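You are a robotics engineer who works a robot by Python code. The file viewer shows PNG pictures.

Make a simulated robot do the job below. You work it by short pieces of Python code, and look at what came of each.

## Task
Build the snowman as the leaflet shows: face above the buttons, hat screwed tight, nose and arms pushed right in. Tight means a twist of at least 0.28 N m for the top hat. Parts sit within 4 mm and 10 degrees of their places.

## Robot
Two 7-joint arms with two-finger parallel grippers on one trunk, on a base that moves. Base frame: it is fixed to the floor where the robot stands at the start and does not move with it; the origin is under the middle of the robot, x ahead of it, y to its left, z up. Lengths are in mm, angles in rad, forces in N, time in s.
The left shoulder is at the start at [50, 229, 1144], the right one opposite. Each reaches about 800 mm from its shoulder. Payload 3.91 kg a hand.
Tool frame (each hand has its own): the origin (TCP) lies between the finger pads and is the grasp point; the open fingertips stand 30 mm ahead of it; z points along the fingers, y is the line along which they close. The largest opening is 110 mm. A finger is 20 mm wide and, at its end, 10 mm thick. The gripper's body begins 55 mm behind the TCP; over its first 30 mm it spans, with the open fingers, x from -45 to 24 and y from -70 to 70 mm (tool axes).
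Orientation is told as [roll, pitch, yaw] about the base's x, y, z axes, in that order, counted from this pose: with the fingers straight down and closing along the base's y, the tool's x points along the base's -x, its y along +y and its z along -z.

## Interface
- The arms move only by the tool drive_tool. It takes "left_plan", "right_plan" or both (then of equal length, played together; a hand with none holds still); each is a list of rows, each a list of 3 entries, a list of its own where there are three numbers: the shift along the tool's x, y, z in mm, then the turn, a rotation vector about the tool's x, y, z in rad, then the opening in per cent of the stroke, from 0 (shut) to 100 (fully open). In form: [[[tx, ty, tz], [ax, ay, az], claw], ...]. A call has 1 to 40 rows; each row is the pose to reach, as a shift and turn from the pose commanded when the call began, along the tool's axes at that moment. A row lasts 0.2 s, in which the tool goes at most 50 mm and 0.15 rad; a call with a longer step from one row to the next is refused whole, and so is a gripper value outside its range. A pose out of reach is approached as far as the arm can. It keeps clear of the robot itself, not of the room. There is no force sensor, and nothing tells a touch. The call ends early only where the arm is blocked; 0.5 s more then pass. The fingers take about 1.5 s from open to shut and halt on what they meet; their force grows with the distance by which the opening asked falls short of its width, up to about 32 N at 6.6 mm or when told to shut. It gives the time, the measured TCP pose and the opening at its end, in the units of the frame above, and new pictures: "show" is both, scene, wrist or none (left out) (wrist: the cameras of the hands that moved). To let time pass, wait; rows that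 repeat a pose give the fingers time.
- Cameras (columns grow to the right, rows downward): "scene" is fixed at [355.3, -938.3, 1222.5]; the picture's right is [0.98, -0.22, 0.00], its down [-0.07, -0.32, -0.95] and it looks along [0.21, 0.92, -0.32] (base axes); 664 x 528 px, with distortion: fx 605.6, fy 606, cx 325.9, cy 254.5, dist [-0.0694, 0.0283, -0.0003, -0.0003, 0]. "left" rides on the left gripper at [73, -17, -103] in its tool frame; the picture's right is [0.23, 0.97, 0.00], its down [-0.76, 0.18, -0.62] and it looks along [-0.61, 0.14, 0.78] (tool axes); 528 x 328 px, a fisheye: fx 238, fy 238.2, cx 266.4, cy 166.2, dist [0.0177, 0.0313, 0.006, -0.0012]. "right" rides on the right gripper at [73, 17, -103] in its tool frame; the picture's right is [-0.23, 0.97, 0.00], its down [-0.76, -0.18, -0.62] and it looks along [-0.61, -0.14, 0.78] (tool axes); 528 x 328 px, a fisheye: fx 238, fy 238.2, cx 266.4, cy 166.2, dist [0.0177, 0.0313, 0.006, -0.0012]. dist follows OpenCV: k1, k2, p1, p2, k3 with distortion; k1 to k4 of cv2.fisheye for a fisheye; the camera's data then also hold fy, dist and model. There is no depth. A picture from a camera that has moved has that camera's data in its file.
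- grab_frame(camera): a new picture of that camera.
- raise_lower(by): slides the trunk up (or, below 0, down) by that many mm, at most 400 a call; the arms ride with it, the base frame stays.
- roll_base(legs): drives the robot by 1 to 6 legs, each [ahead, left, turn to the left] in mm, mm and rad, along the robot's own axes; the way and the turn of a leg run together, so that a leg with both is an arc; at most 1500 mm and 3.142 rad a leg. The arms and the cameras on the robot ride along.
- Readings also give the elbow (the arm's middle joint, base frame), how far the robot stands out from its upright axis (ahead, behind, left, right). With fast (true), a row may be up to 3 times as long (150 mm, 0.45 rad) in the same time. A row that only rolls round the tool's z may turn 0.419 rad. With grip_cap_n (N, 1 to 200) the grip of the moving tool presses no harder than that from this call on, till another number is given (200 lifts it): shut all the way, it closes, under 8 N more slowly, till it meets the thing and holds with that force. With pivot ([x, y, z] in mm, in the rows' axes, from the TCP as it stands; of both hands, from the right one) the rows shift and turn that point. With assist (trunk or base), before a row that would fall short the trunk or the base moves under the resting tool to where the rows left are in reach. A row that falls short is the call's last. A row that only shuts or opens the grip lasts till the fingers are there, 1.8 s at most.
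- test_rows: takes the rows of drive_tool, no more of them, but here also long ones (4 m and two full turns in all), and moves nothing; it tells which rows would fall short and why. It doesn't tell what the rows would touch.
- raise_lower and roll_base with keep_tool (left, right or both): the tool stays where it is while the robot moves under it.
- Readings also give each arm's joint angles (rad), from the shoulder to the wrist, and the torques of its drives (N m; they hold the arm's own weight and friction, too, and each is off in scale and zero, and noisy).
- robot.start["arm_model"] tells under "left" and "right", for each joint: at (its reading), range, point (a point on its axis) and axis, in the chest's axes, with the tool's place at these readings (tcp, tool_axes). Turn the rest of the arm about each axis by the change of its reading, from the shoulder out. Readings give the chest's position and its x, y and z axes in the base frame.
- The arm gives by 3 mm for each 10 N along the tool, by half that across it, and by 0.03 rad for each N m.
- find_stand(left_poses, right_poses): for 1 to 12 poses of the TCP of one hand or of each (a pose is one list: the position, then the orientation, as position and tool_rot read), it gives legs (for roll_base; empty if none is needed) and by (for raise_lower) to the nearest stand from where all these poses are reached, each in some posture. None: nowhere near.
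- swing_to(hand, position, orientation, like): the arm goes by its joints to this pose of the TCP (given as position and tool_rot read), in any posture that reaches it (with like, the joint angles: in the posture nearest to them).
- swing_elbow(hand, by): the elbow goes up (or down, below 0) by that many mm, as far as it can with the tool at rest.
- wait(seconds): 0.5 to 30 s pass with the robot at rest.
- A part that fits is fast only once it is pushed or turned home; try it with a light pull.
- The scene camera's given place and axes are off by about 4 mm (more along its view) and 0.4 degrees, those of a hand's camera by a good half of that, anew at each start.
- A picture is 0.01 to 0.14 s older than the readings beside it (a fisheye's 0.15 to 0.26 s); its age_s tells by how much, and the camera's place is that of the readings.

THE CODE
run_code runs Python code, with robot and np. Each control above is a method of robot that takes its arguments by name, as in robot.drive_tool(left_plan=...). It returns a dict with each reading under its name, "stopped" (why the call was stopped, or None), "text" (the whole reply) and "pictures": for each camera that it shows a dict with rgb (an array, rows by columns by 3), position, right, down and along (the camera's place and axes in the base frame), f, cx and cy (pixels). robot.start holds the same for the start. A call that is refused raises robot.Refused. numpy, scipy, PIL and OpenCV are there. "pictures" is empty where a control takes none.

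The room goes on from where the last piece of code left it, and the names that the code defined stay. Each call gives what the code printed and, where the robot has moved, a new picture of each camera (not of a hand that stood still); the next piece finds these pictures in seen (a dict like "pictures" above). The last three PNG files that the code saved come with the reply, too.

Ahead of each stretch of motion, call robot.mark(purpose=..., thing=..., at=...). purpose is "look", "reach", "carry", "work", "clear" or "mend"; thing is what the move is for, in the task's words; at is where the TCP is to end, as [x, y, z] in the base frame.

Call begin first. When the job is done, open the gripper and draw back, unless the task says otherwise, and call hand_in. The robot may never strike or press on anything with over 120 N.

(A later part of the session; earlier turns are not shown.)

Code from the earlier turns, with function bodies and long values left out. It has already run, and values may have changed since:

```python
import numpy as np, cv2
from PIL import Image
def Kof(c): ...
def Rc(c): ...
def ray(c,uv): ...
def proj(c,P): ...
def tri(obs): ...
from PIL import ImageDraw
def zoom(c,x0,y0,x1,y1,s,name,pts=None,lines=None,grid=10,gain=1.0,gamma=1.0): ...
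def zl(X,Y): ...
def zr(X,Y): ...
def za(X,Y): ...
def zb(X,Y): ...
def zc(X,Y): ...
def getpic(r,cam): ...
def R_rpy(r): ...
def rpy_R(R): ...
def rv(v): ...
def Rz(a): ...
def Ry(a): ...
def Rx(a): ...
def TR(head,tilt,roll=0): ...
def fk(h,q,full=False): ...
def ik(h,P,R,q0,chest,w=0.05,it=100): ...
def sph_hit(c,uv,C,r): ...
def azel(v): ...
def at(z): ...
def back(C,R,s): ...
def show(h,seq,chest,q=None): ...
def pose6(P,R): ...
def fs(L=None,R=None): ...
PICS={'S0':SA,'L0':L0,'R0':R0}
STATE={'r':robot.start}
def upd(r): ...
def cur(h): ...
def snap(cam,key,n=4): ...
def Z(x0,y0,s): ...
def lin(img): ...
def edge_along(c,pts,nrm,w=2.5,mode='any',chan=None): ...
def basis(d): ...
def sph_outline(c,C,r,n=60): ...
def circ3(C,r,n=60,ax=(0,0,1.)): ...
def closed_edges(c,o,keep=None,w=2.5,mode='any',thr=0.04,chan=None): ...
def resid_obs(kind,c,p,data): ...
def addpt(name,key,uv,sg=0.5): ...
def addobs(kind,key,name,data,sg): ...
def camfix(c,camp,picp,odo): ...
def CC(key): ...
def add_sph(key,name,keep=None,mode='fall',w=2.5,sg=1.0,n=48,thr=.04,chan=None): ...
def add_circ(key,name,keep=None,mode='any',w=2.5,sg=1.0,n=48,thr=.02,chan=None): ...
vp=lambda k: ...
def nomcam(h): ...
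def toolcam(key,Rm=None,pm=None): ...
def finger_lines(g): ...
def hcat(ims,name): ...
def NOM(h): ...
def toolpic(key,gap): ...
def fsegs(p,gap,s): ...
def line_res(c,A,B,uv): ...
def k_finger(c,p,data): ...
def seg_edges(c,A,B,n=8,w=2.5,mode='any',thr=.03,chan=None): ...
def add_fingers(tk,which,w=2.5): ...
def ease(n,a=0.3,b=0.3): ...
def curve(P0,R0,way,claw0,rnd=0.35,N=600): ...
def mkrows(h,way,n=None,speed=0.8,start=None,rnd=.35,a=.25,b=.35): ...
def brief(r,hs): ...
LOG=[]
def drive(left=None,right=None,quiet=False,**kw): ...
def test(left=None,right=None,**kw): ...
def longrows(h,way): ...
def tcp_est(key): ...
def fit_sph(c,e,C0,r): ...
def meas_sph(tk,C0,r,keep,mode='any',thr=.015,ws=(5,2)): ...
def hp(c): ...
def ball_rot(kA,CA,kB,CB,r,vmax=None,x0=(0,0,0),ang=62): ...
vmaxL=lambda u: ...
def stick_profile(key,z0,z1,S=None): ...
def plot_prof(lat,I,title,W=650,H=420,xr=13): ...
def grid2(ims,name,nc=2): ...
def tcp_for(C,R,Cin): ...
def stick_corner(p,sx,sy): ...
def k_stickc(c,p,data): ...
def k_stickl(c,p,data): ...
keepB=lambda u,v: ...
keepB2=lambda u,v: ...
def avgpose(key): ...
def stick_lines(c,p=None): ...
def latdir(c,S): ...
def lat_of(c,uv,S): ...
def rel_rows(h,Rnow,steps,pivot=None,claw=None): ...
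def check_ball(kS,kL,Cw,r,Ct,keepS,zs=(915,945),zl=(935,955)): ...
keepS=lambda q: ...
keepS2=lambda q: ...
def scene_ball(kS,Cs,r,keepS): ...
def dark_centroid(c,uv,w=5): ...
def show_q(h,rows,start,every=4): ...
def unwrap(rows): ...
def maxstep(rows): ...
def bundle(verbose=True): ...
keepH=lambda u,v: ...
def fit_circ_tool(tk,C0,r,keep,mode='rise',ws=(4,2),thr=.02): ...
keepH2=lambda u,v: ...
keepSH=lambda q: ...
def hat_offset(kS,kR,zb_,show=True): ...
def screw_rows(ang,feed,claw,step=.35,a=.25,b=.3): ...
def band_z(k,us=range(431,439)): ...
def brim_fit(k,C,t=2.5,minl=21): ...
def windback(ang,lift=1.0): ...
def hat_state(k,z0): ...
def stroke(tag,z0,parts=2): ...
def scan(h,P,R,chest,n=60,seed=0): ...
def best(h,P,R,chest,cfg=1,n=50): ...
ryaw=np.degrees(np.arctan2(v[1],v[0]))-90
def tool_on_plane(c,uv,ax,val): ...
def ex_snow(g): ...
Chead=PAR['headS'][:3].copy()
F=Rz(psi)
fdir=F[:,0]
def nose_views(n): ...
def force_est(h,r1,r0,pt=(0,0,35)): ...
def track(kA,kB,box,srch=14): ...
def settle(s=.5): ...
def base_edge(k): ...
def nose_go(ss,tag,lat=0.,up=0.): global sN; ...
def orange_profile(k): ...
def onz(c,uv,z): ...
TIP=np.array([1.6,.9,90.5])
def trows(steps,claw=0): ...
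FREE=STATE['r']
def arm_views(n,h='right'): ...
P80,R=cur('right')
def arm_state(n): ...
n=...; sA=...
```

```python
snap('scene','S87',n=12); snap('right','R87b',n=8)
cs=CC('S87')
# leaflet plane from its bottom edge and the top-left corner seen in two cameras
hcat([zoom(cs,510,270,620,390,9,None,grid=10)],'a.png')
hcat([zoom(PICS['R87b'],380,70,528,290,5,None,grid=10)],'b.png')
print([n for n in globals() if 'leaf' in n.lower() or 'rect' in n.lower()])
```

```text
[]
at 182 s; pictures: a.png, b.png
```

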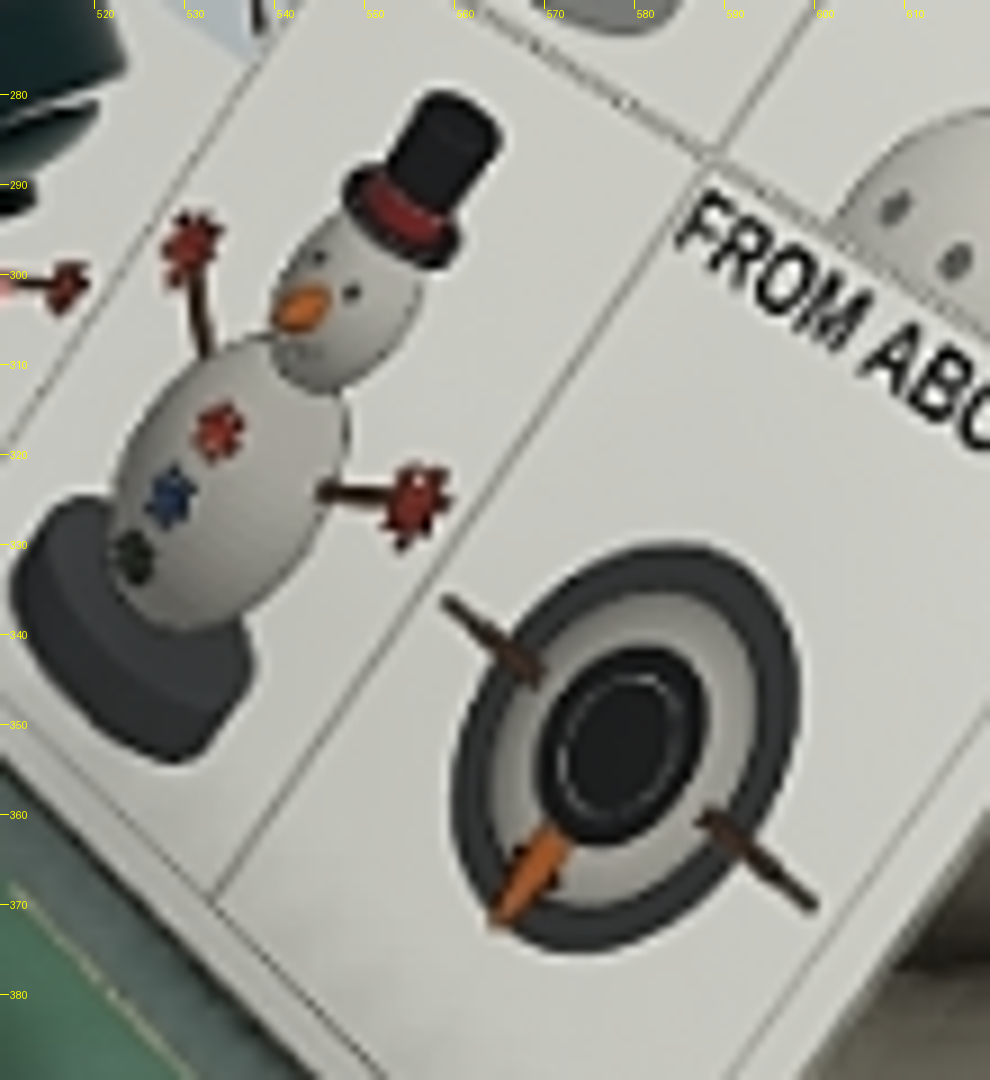

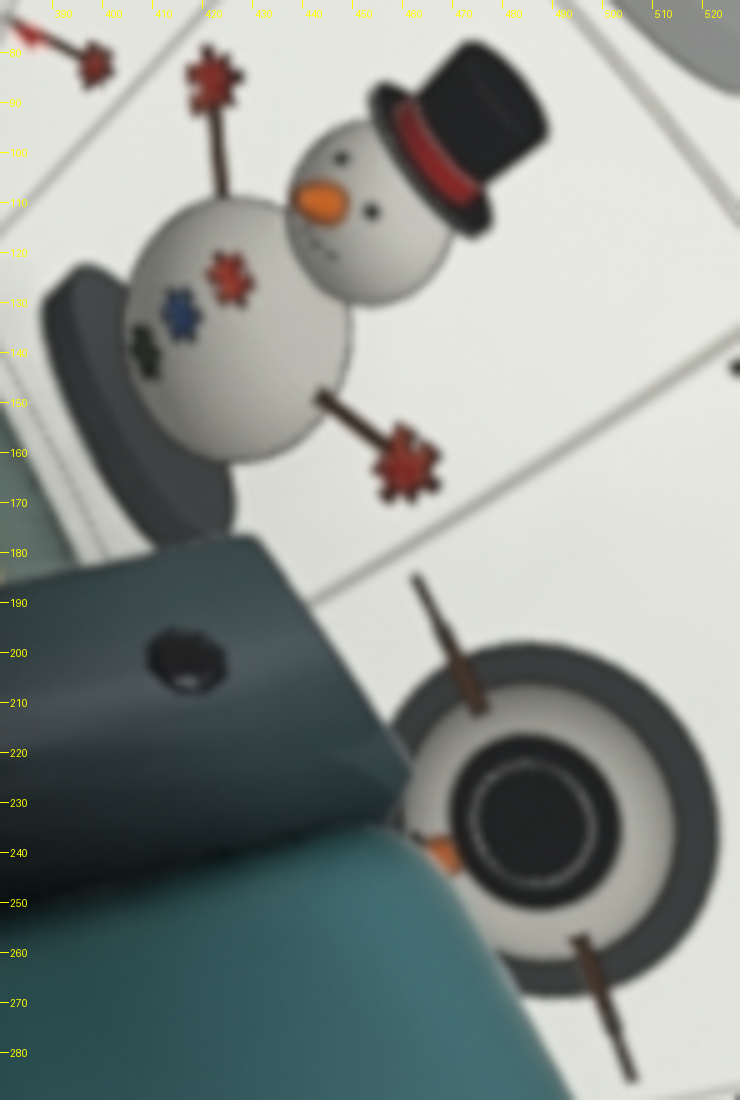

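```python
cs=CC('S87'); cr=CC('R87b'); zs=Z(510,270,9); zr=Z(380,70,5)
prs=[((444,597),(416,575)),((816,910),(632,1082)),((218,432),(230,278)),((172,497),(181,314)),((351,292),(372,211)),((415,505),(406,464)),((192,243),(213,83)),((625,745),(533,822))]
X=[]
for a,b in prs:
    x,e=tri([(cs,zs(*a)),(cr,zr(*b))]); X.append(x); print(np.round(x,1),e)
X=np.array(X); m=X.mean(0); n=np.linalg.svd(X-m)[2][2]; n*=-np.sign(n[0]); print(n,(X-m)@n)
ex=X[1]-X[0]; ex-=n*(ex@n); ex/=np.linalg.norm(ex); ey=np.cross(n,ex); ey*=np.sign(ey[2])
def rectify(c,C,w,h,s):
    U,V=np.meshgrid((np.arange(int(w*s))-w*s/2+.5)/s,(np.arange(int(h*s))-h*s/2+.5)/s)
    uv=proj(c,(C+U[...,None]*ex-V[...,None]*ey).reshape(-1,3)).reshape(U.shape+(2,)).astype(np.float32)
    return cv2.remap(c['rgb'],uv[...,0],uv[...,1],cv2.INTER_CUBIC)
Cm=(X[0]+X[1])/2; print(np.linalg.norm(X[1]-X[0]))
A=rectify(cr,Cm,110,70,10); B=rectify(cs,Cm,110,70,10)
Image.fromarray(np.vstack([A,B])).save('a.png')
Image.fromarray(rectify(cr,X[2]+ey*10,110,120,9)).save('b.png')
```

```text
[ 816.2 -320.8  858.2] [array([-0.4,  0.3]), array([ 0.7, -0.2])]
[ 811.8 -413.2  858.1] [array([-0.5,  0.4]), array([ 0.9, -0.2])]
[ 818.1 -256.1  855.3] [array([-0.4,  0.2]), array([ 0.6, -0.2])]
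[ 811.8 -254.9  844. ] [array([-0.6,  0.3]), array([ 0.9, -0.3])]
[ 833.1 -264.9  881.4] [array([-0.3,  0.2]), array([ 0.4, -0.2])]
[ 821.6 -303.7  864.5] [array([-0.3,  0.2]), array([ 0.6, -0.2])]
[ 829.5 -225.4  873.5] [array([-0.5,  0.3]), array([ 0.8, -0.4])]
[ 814.7 -367.   857.9] [array([-0.6,  0.4]), array([ 1. , -0.3])]
[-0.865  0.042  0.499] [ 0.41   0.331 -0.058 -0.125 -0.293 -0.43   0.523 -0.358]
92.49968681409528
at 182 s; pictures: a.png, b.png
```

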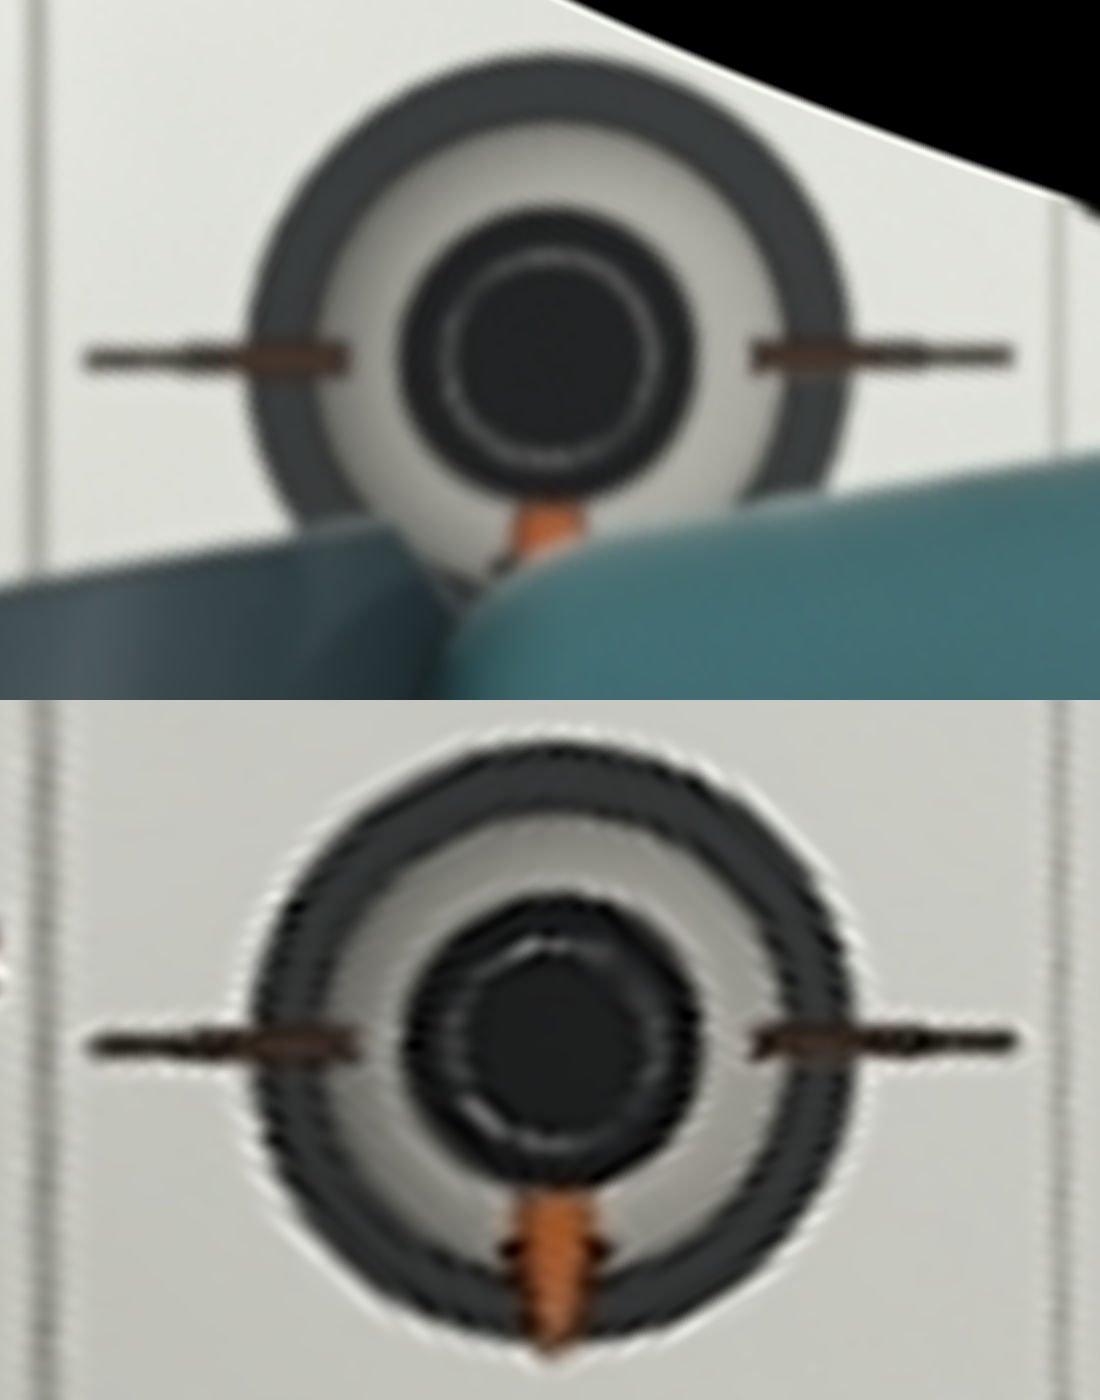

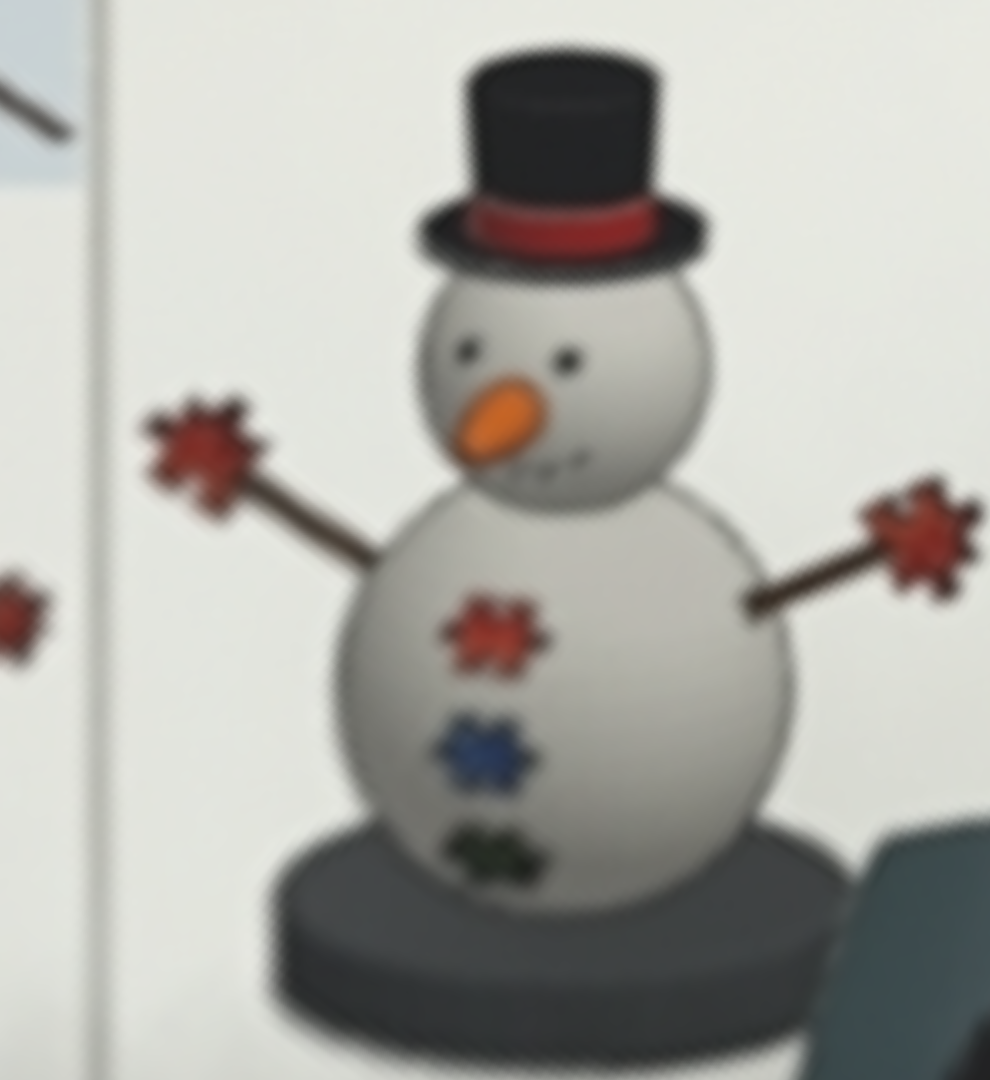

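```python
snap('left','L87b',n=10); cl=CC('L87b'); ct=CC(toolpic('R87b',4.2))
for uv in[(266.3,107.3)]:
    for x in(0.3,.8,1.3): print(x,tool_on_plane(ct,uv,0,x))
P,R_=avgpose('R87b')
# plane of the plate: through the body's axis
Cb=np.array([690.3,-172.5,875.]); nrm=F[:,0]
Hs=tri([(CC('R87b'),(266.3,107.3)),(cl,(222.9,89.5))]); print(Hs, R_.T@(Hs[0]-P))
hcat([zoom(cl,140,80,200,130,14,None,grid=5,gamma=.6),zoom(PICS['R87b'],250,100,285,170,10,None,grid=5,gamma=.5)],'a.png')
# the arms from the front, in the early pictures
ims=[]
for k in('R0','R1','R15','R16','R17','R44','R45','R46','R47','L1'):
    c=CC(k); uv=proj(c,np.array([510,-390,860.])); d=np.linalg.norm(c['position']-[510,-390,860])
    print(k,np.round(uv),round(d),np.round(c['position']))
    if 20<uv[0]<508 and 20<uv[1]<308: ims.append(zoom(c,uv[0]-50,uv[1]-50,uv[0]+50,uv[1]+50,3,None,grid=0))
hcat(ims[:5],'b.png')
```

```text
0.3 [ 0.3   -0.483 64.018]
0.8 [ 0.8   -0.371 62.878]
1.3 [ 1.3   -0.26  61.738]
(array([ 679.703, -213.039,  900.849]), [array([-0.6,  0.5]), array([0.3, 0.5])]) [ 0.787 -1.418 63.329]
R0 [289. 180.] 436 [ 219. -367. 1184.]
R1 [384.  89.] 385 [ 365. -541. 1183.]
R15 [  45. -439.] 97 [ 547. -360.  945.]
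R16 [-579. -644.] 81 [ 576. -345.  877.]
R17 [-606. -624.] 81 [ 574. -344.  878.]
R44 [-327.  310.] 220 [ 556. -175.  862.]
R45 [178. 135.] 199 [ 461. -297. 1029.]
R46 [145. 179.] 151 [ 459. -297.  968.]
R47 [147. 181.] 152 [ 458. -297.  969.]
L1 [147. -20.] 427 [ 524. -205. 1245.]
at 182 s; pictures: a.png, b.png
```

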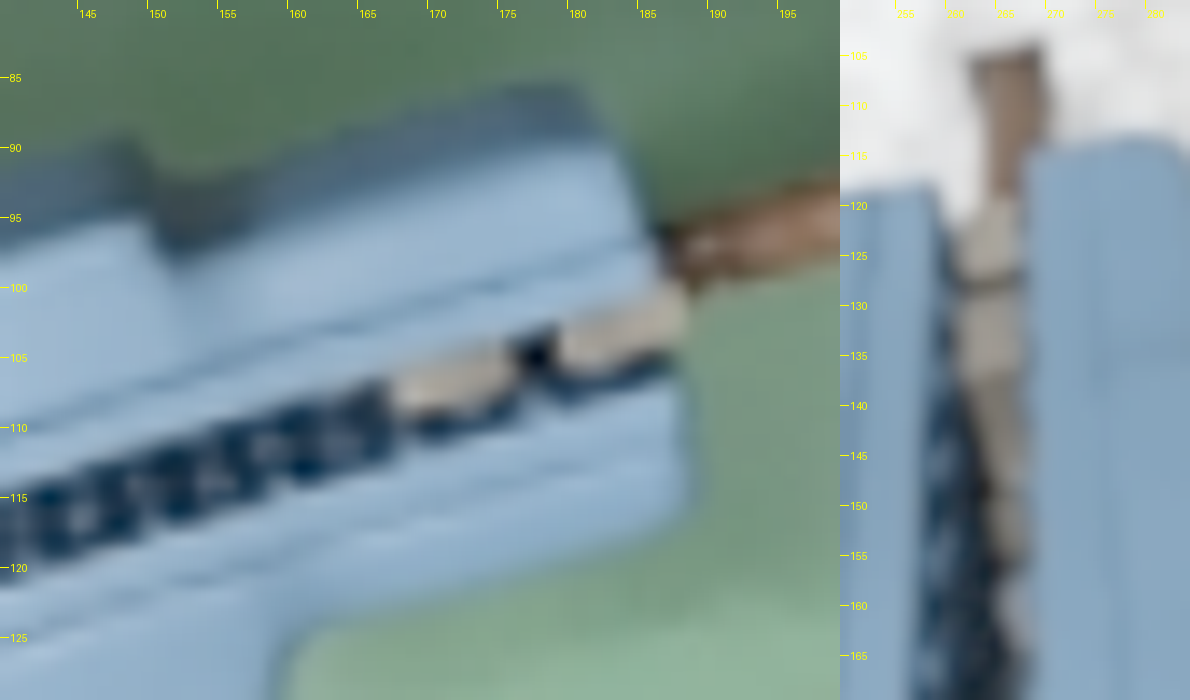

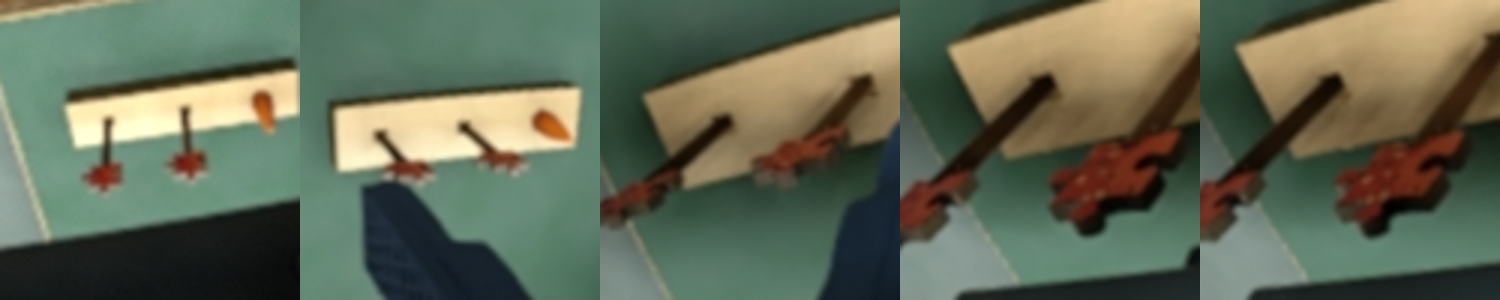

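```python
def rect2(c,C,e1,e2,w,h,s):
    U,V=np.meshgrid((np.arange(int(w*s))-w*s/2+.5)/s,(np.arange(int(h*s))-h*s/2+.5)/s)
    uv=proj(c,(C+U[...,None]*e1-V[...,None]*e2).reshape(-1,3)).reshape(U.shape+(2,)).astype(np.float32)
    im=Image.fromarray(cv2.remap((255*(c['rgb']/255.)**.7).astype(np.uint8),uv[...,0],uv[...,1],cv2.INTER_CUBIC)); d=ImageDraw.Draw(im)
    for z in range(-int(h/2)//5*5+5,int(h/2),5):
        Y=(h/2-z)*s; d.line([0,Y,12,Y],fill=(255,255,0)); d.text((14,Y-5),str(int(C[2]+z)),fill=(255,255,0))
    return im
ey_=Rz(ryaw)@[0,-1,0]
C1=np.array([510.5-2,-365.9,860.])
hcat([rect2(CC(k),C1,ey_,np.array([0,0,1.]),36,90,9) for k in('R0','R46','R47','S74')],'a.png')
```

```text
at 182 s; pictures: a.png
```

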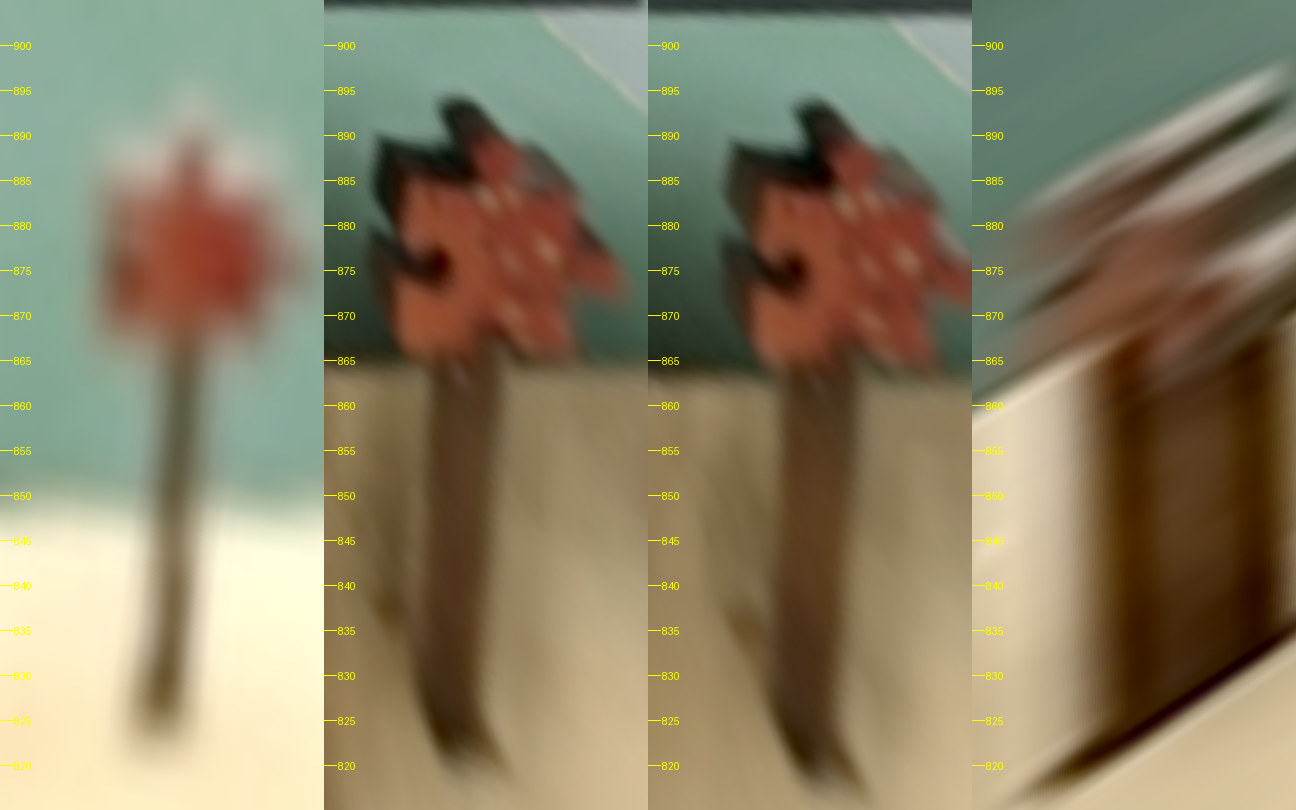

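```python
drive(right=trows([(.2,-.1,1.0),(.4,-.2,2.2)]),quiet=True); sA+=2.2
f=arm_state(88)
print('step',track('L87b','L88',(142,83,190,128)),track('L87b','L88',(166,98,191,111),srch=5),track('R87b','R88',(235,75,260,110)))
```

```text
88 cmd 27.2 read [ 3.   1.5 21.4] force [-1.8  0.9 10. ] body in R (array([-2.75 , 10.875]), 0.93) fingers in L (array([24., -6.]), 0.96) body in L (array([0., 0.]), 1.0) [688.4, -172.8, 1006.8]
step (array([ 2.625, -0.875]), 0.99) (array([ 2.625, -0.75 ]), 0.97) (array([0.   , 0.875]), 0.99)
at 182 s; pictures: scene
```

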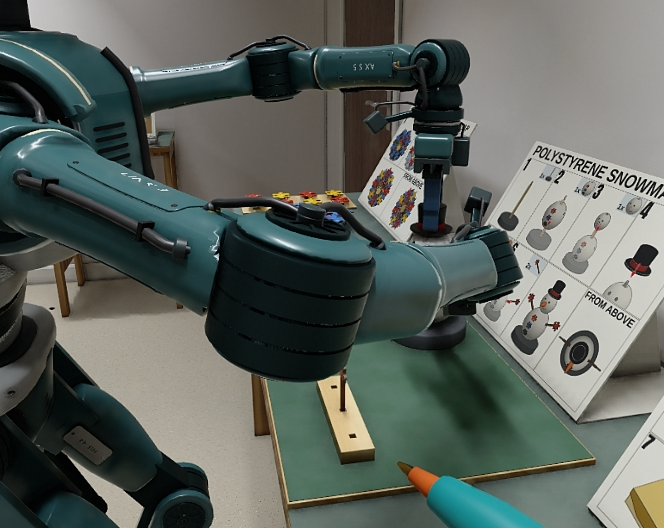

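```python
snap('left','L88b',n=10); snap('right','R88b',n=6); cl=CC('L88b'); cr=CC('R88b')
P,R_=avgpose('R88b')
def on_tool_plane(c,uv,P,R,ax,val):
    d=R.T@ray(c,uv); o_=R.T@(c['position']-P); return o_+d*(val-o_[ax])/d[ax]
d=np.array([2.625,-.8])
print('hole',on_tool_plane(cl,(222.9,89.5),P,R_,0,.8))
for nm,uv in[('near edge',(188.6,101.8)),('notch',(177.8,104.8)),('far edge',(167.4,107.8))]: print(nm,on_tool_plane(cl,np.array(uv)+d,P,R_,0,10.5))
print('finger end',on_tool_plane(cl,np.array((187.5,108.5))+d,P,R_,0,9.5))
ct=CC(toolpic('R88b',4.2))
for uv in[(264.5,119.2),(264,127.7),(264,137)]: print(uv,tool_on_plane(ct,uv,0,10.),tool_on_plane(ct,uv,0,11.))
hcat([zoom(cl,160,75,235,125,10,None,grid=5,gamma=.8),zoom(PICS['R88b'],250,95,285,170,10,None,grid=5,gamma=.5)],'a.png')
```

```text
hole [ 0.8   -2.517 61.195]
near edge [10.5   -2.704 28.644]
notch [10.5   -2.675 18.873]
far edge [10.5   -2.641  9.528]
finger end [ 9.5    3.501 26.608]
(264.5, 119.2) [10.     0.512 25.192] [11.     0.754 23.178]
(264, 127.7) [10.     0.249 14.861] [11.     0.495 13.011]
(264, 137) [10.     0.289  4.838] [11.     0.535  3.146]
at 182 s; pictures: a.png
```

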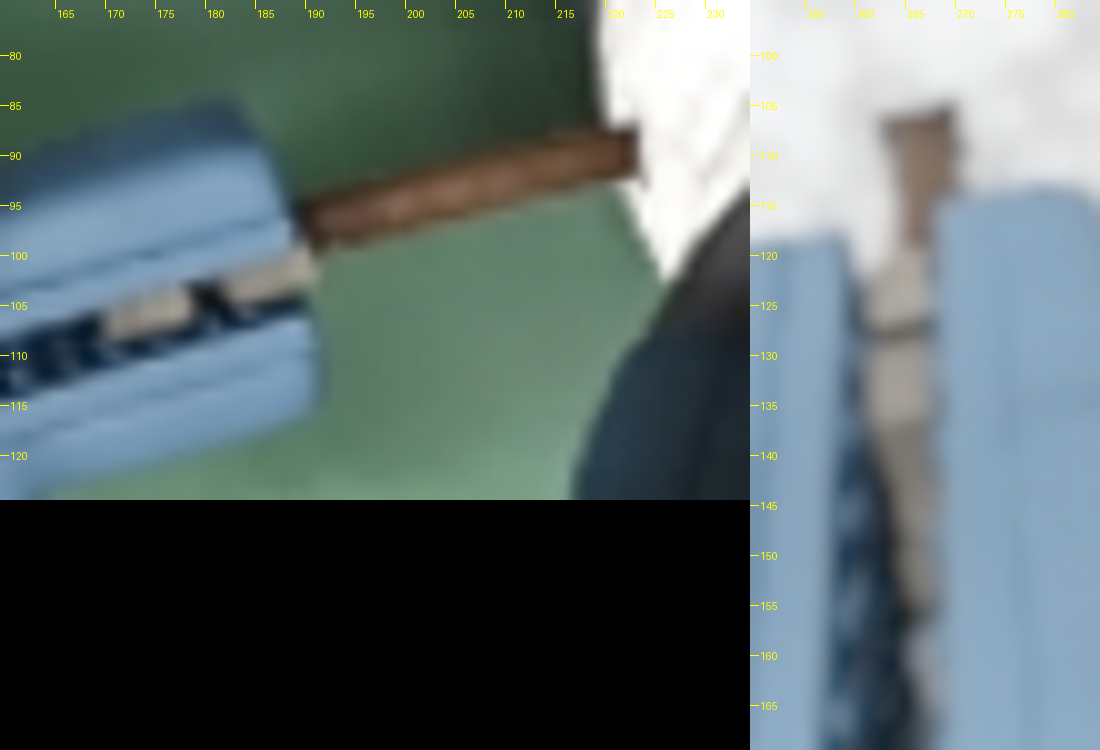

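```python
print(rpy_R(cur('right')[1]))
drive(right=[[[0,0,-1.0*s],[0,-.052*s,0],0] for s in(.3,.7,1)],pivot=[-.3,0,77],quiet=True); sA-=1
settle()
f=arm_state(89); print(rpy_R(cur('right')[1]))
def arm_meas(n,key=None):
    cl=CC(f'L{n}'); P,R_=avgpose(f'R{n}')
    t,q=track('L88b',f'L{n}',(168,97,194,111),srch=8)
    h=on_tool_plane(cl,np.array((222.9,89.5))+track('L88b',f'L{n}',(270,30,320,100))[0],P,R_,0,-.7); p=on_tool_plane(cl,np.array((180.5,104.0))+t,P,R_,0,6.7)
    print('plate shift',t,q,'hole',h,'notch',p,'stand-out',round(h[2]-p[2],1))
arm_meas('88b'); arm_meas(89)
hcat([zoom(PICS['L89'],160,75,235,125,10,None,grid=5,gamma=.8),zoom(PICS['R89'],250,95,285,170,10,None,grid=5,gamma=.5)],'a.png')
```

```text
[ 0.014  1.093 -1.761]
89 cmd 26.2 read [ 5.8  1.1 22.4] force [-0.7 -0.3  6. ] body in R (array([-2.5  , 11.125]), 0.92) fingers in L (array([24.  , -5.25]), 0.92) body in L (array([0., 0.]), 1.0) [688.4, -172.7, 1006.8]
[ 0.01   1.045 -1.763]
plate shift [0. 0.] 1.0 hole [-0.7   -1.993 61.616] notch [ 6.7   -1.266 19.248] stand-out 42.4
plate shift [1.625 0.   ] 0.98 hole [-0.7   -1.093 60.885] notch [ 6.7   -0.748 19.39 ] stand-out 41.5
at 184 s; pictures: scene, a.png
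```

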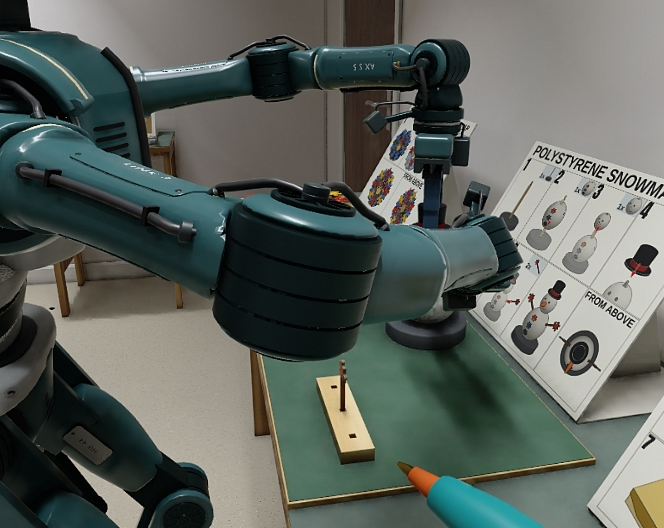

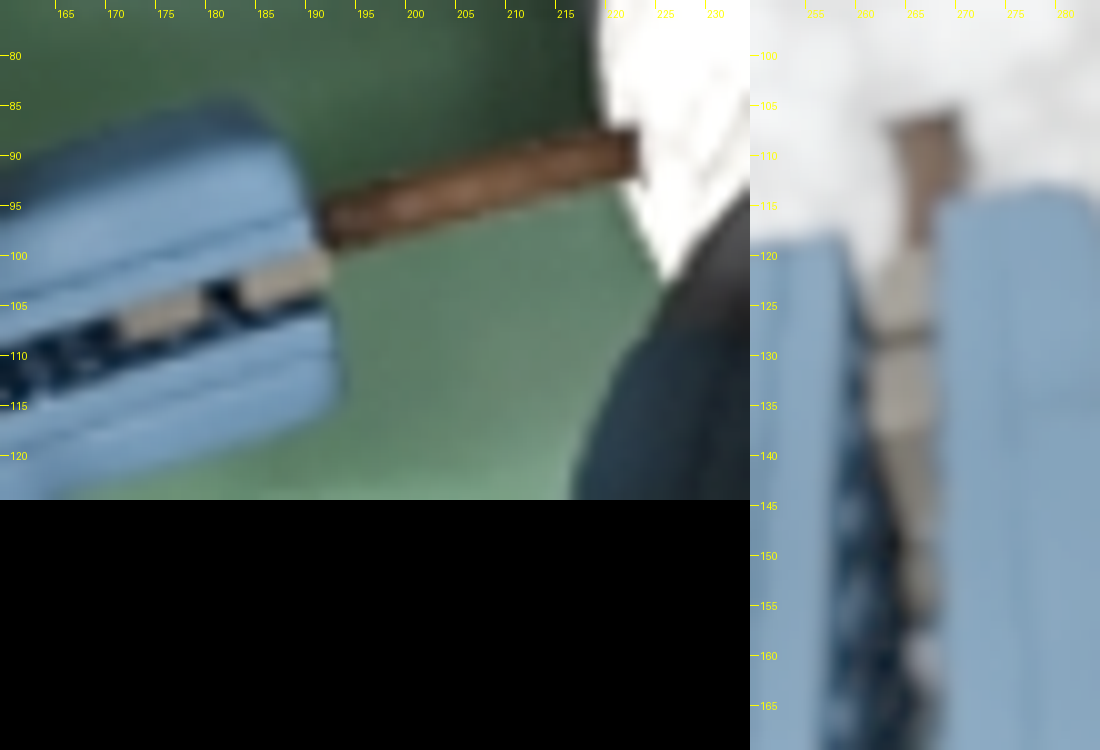

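```python
drive(right=trows([(.1,0,1.4),(.2,0,3.0)]),quiet=True); sA+=3
settle()
f=arm_state(90); arm_meas(90)
print('step',track('L89','L90',(146,83,194,128)),track('R89','R90',(235,75,260,110)))
```

```text
90 cmd 29.2 read [ 6.4 -0.  21.8] force [-0.7  0.8 13.8] body in R (array([-3.125, 11.   ]), 0.93) fingers in L (array([24.   , -5.125]), 0.91) body in L (array([0., 0.]), 1.0) [688.5, -172.6, 1006.7]
plate shift [1.625 0.125] 0.98 hole [-0.7   -0.68  61.266] notch [ 6.7   -0.267 19.743] stand-out 41.5
step (array([0.125, 0.125]), 1.0) (array([-0.625, -0.25 ]), 0.99)
at 185 s; pictures: scene
```

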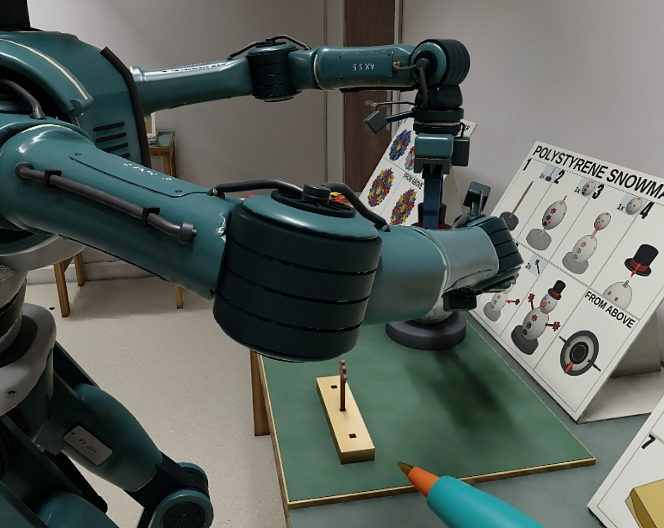

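```python
P,_=cur('right')
robot.mark(purpose='work',thing='arm',at=[float(x) for x in P-R[:,2]*3])
drive(right=trows([(0,0,-2),(0,0,-4)]),quiet=True); sA-=4
drive(right=trows([(0,0,-.3),(0,0,-.6)]),quiet=True,grip_cap_n=2); sA-=.6
f=arm_state(91); arm_meas(91); print(STATE['r']['right_finger_gap'])
```

```text
91 cmd 24.599999999999998 read [ 5.7  0.6 22.8] force [0.  0.1 2.7] body in R (array([-2.125, 10.75 ]), 0.92) fingers in L (array([24. , -5.5]), 0.9) body in L (array([0., 0.]), 1.0) [688.5, -172.6, 1006.8]
plate shift [ 1.625 -0.25 ] 0.97 hole [-0.7   -0.842 60.608] notch [ 6.7   -0.832 18.979] stand-out 41.6
5.6
at 186 s; pictures: scene
```

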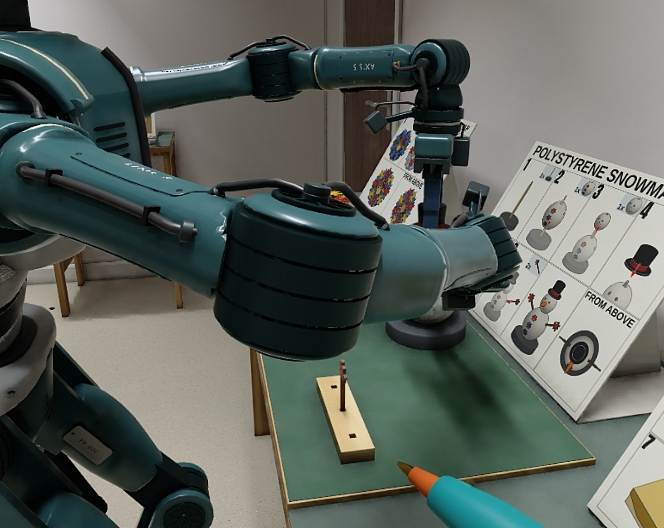

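```python
drive(right=trows([(0,0,s) for s in(-.8,-1.8,-3,-4.2,-5)]),quiet=True); sA-=5
f=arm_state(92); arm_meas(92); print(STATE['r']['right_finger_gap'])
print('fingers',track('L91','L92',(150,84,190,99)),'plate',track('L91','L92',(172,101,192,106),srch=6))
hcat([zoom(PICS['L91'],160,75,235,125,9,None,grid=5,gamma=.8),zoom(PICS['L92'],160,75,235,125,9,None,grid=5,gamma=.8)],'a.png')
```

```text
92 cmd 19.599999999999998 read [ 6.4 -0.3 19. ] force [-0.   0.1  0.1] body in R (array([-0.75 ,  9.875]), 0.94) fingers in L (array([22.375, -5.75 ]), 0.92) body in L (array([0., 0.]), 1.0) [688.5, -172.6, 1006.8]
plate shift [-2.375  0.25 ] 0.9 hole [-0.7   -0.383 64.466] notch [ 6.7   -0.996 19.508] stand-out 45.0
5.6
fingers (array([-3.875,  0.   ]), 1.0) plate (array([-4.25,  0.25]), 0.97)
at 187 s; pictures: scene, right, a.png
```

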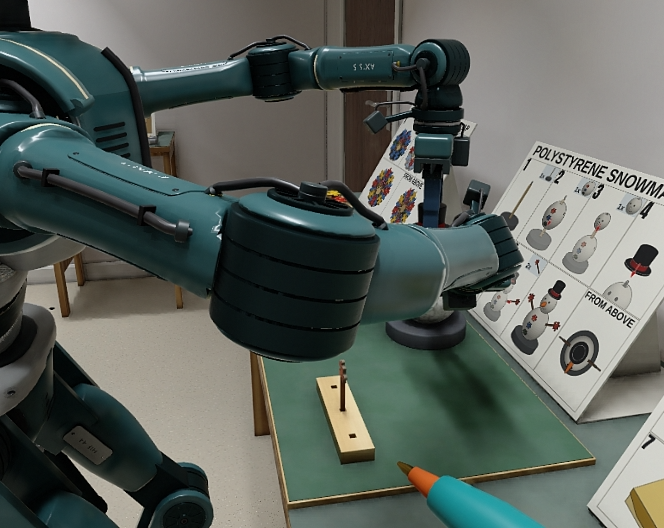

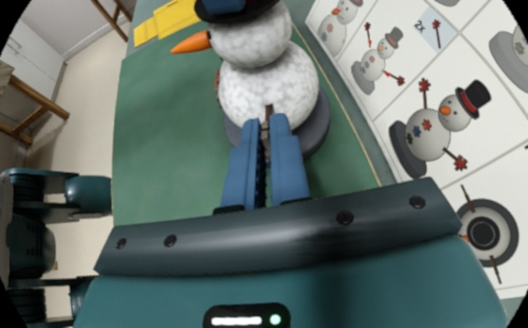

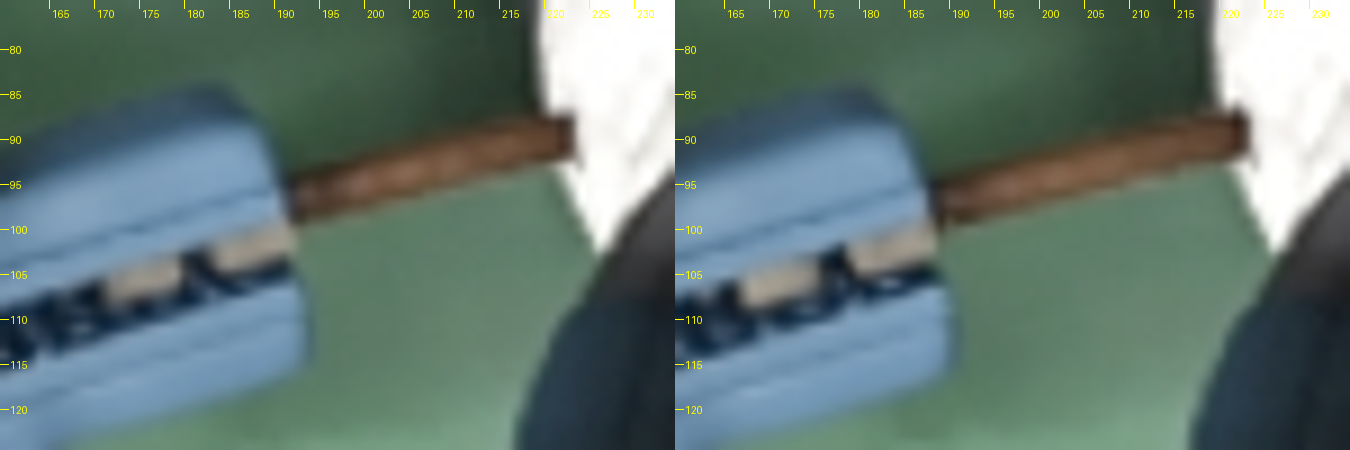

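```python
cs=CC('S74')
ax=np.array([Chead-fdir*s for s in(29.9,40,50,62.7)])
hcat([zoom(CC('S64'),383,232,418,262,19,None,grid=5,pts=proj(cs,ax)),zoom(CC('S74'),383,232,418,262,19,None,grid=5,pts=proj(cs,ax))],'a.png')
def nose_line(k):
    I=lin(PICS[k]['rgb']); m=np.clip(I[...,0]-I[...,2]-.03,0,None)/(I[...,0]+.02); out=[]
    for u in range(389,409,3):
        p=m[238:257,u]; p=np.clip(p/p.max(),0,.8); out.append(round(float((p*np.arange(238,257)).sum()/p.sum()),2))
    return out
for k in('S64','S74'): print(k,nose_line(k),track('S74',k,(414,236,450,262)))
print(np.round(proj(cs,ax),2))
for r in LOG[-22:]:
    P=np.array(r['right_position']); print(round(r['t'],1),np.round(R.T@(P-P80),1),r['right_finger_gap'],np.round(r['right_tool_rot'],3),np.round(R.T@force_est('right',r,FREE,pt=TIP),1),np.round(np.array(r['right_joint torques'])-FREE['right_joint torques'],2))
```

```text
code132:7: RuntimeWarning: invalid value encountered in divide
  p=m[238:257,u]; p=np.clip(p/p.max(),0,.8); out.append(round(float((p*np.arange(238,257)).sum()/p.sum()),2))
S64 [nan, nan, nan, nan, nan, nan, nan] (array([ 2.5 , -0.25]), 0.89)
S74 [247.35, 247.32, 247.28, 247.2, 247.35, 247.36, 246.83] (array([0., 0.]), 1.0)
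[[409.2  246.75]
 [402.23 246.84]
 [395.32 246.93]
 [386.53 247.04]]
168.9 [ -65.9 -130.9 -142.2] 4.2 [-0.004 -0.004 -1.616] [-9.   1.9  3.9] [-4.19 -2.91 -1.46 -1.42 -0.55  0.19 -0.05]
172.0 [ -0.5   2.1 -21.7] 4.2 [ 0.008  1.091 -1.763] [-0.4  0.5  1.3] [-0.02 -0.33 -0.29 -0.01 -0.12 -0.1   0.04]
172.5 [ -0.1   1.9 -21.7] 4.2 [ 0.008  1.091 -1.763] [-0.4  0.  -1. ] [-0.28  0.47  0.01 -0.39 -0.04  0.03 -0.01]
173.7 [ 0.   0.7 -6.9] 4.2 [ 0.006  1.091 -1.764] [-0.4  0.4  0.9] [ 0.13 -0.52 -0.24 -0.4  -0.11 -0.04  0.03]
174.2 [ 0.2  0.9 -6.9] 4.2 [ 0.008  1.091 -1.763] [0. 0. 0.] [0. 0. 0. 0. 0. 0. 0.]
175.3 [-0.  -0.   0.1] 4.2 [ 0.008  1.091 -1.763] [0.1 0.3 1.1] [-0.69 -0.42  0.2  -0.2   0.04 -0.08 -0.06]
175.8 [0. 0. 0.] 4.2 [ 0.008  1.091 -1.763] [-0.2  0.1 -0.3] [-0.23  0.49  0.03  0.12 -0.05 -0.04  0.  ]
177.0 [1.6 1.7 6.6] 4.2 [ 0.008  1.091 -1.763] [-0.1  0.5  1.5] [ 0.46 -0.72 -0.2  -0.06 -0.09 -0.11  0.02]
177.9 [1.  1.4 9.5] 4.2 [ 0.01   1.091 -1.763] [-0.2  0.1  3.3] [-1.23 -1.48 -0.34 -0.08  0.02  0.02 -0.09]
178.8 [ 1.6  0.2 12.1] 4.2 [ 0.011  1.093 -1.763] [-1.   0.7  6.9] [-1.24 -2.67 -1.2   0.23 -0.22 -0.07 -0.01]
179.6 [ 2.3  0.2 15.7] 4.2 [ 0.015  1.091 -1.758] [-0.7  0.3  6.1] [-1.79 -2.1  -1.07  0.52 -0.06  0.   -0.08]
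180.2 [ 3.3 -0.5 15.6] 4.2 [ 0.014  1.093 -1.761] [-0.8  0.3  6.8] [-0.94 -2.73 -1.2   0.69 -0.19  0.03 -0.02]
180.7 [ 2.5  0.3 16.6] 4.2 [ 0.014  1.094 -1.761] [-1.9  1.2  9.4] [-2.67 -3.11 -1.83  0.03 -0.29 -0.13 -0.08]
181.6 [ 2.7  1.1 19.5] 4.2 [ 0.016  1.095 -1.759] [-2.4  1.1 10.4] [-2.57 -3.31 -2.26  0.48 -0.44 -0.07  0.05]
182.2 [ 3.   1.5 21.4] 4.2 [ 0.014  1.093 -1.761] [-1.8  0.9 10. ] [-1.56 -3.22 -2.22  1.   -0.39 -0.11  0.05]
183.2 [ 5.9  1.1 22.4] 4.2 [ 0.011  1.045 -1.761] [-0.5  0.   6.4] [-1.01 -2.63 -0.98  0.79 -0.06  0.04 -0.04]
183.7 [ 5.8  1.1 22.4] 4.2 [ 0.01   1.045 -1.763] [-0.7 -0.3  6. ] [-0.73 -2.64 -1.26  0.84 -0.07  0.15 -0.08]
184.3 [ 5.7  1.4 22.6] 4.2 [ 0.01   1.045 -1.761] [-0.8  1.2 14.9] [-2.96 -6.06 -1.41  0.79 -0.06 -0.21 -0.1 ]
184.8 [ 6.4 -0.  21.8] 4.2 [ 0.01   1.045 -1.761] [-0.7  0.8 13.8] [-2.01 -5.57 -1.66  1.33 -0.09 -0.16  0.  ]
185.4 [ 6.1 -0.2 21.7] 4.2 [ 0.01   1.045 -1.761] [-0.2  0.3  5.3] [-0.2  -2.93 -0.61 -0.04 -0.03  0.03  0.  ]
185.9 [ 5.7  0.6 22.8] 5.6 [ 0.007  1.045 -1.765] [0.  0.1 2.7] [-0.5  -1.61  0.07 -0.12 -0.02  0.02 -0.1 ]
187.1 [ 6.4 -0.3 19. ] 5.6 [ 0.007  1.045 -1.765] [-0.   0.1  0.1] [-0.1   0.    0.1   0.03 -0.04 -0.01 -0.04]
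at 187 s; pictures: a.png
```

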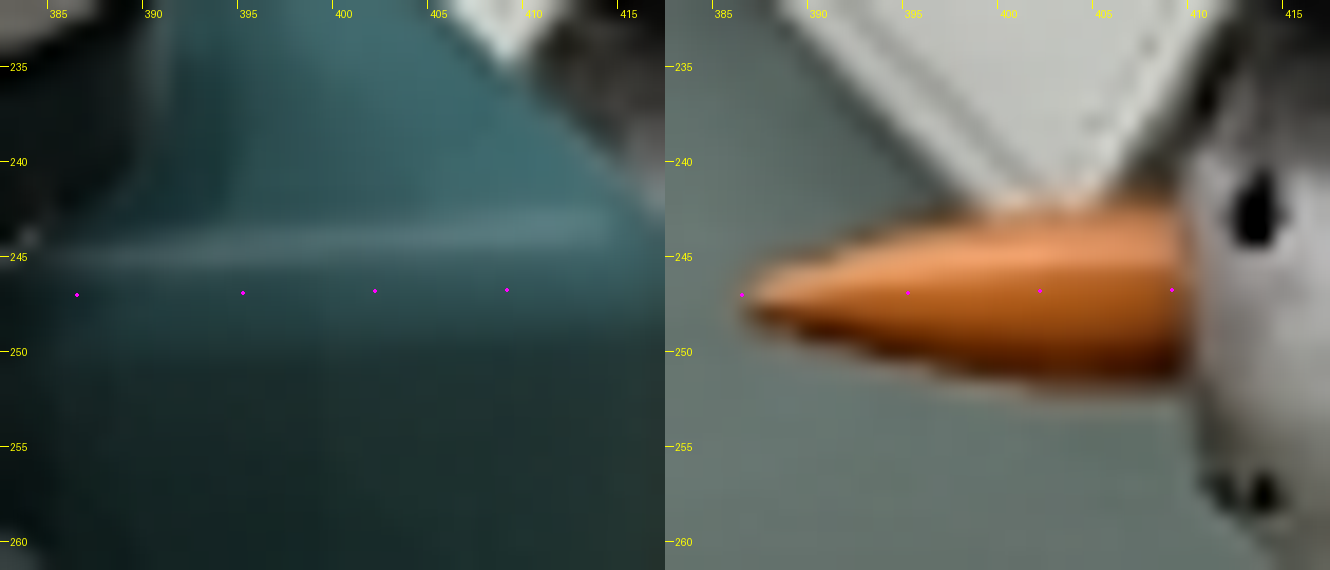

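```python
hcat([zoom(CC('S65'),388,232,423,262,19,None,grid=5,pts=proj(cs,ax)),zoom(CC('S74'),388,232,423,262,19,None,grid=5,pts=proj(cs,ax))],'a.png')
print(track('S74','S65',(414,236,450,262)))
def nose_edges(k,us=(397,400,403,406)):
    I=lin(PICS[k]['rgb']); out=[]
    for u in us:
        p=I[238:257,u-1:u+2].mean(1); b=p[:,2]  # blue is low on the nose
        lo=b.min(); top=np.argmax(b<(b[:3].mean()+lo)/2); 
        r=(p[:,0]-p[:,2])/(p[:,0]+p[:,2]+.01); r=np.clip(r,0,.3); out.append(round(float((r*np.arange(238,257)).sum()/r.sum()),2))
    return out
print(nose_edges('S65'),nose_edges('S74'),nose_edges('S75',(400,403,406)))
hcat([zoom(CC('R65'),240,85,300,145,11,None,gamma=.7,grid=5),zoom(CC('R64' if False else 'R66'),235,100,295,160,11,None,gamma=.7,grid=5)],'b.png')
print([k for k in seen])
```

```text
(array([-0.25,  0.  ]), 1.0)
[246.95, 247.24, 247.25, 246.99] [246.85, 246.9, 247.05, 246.77] [246.87, 247.06, 246.76]
['scene', 'right', 'left']
at 187 s; pictures: a.png, b.png
```

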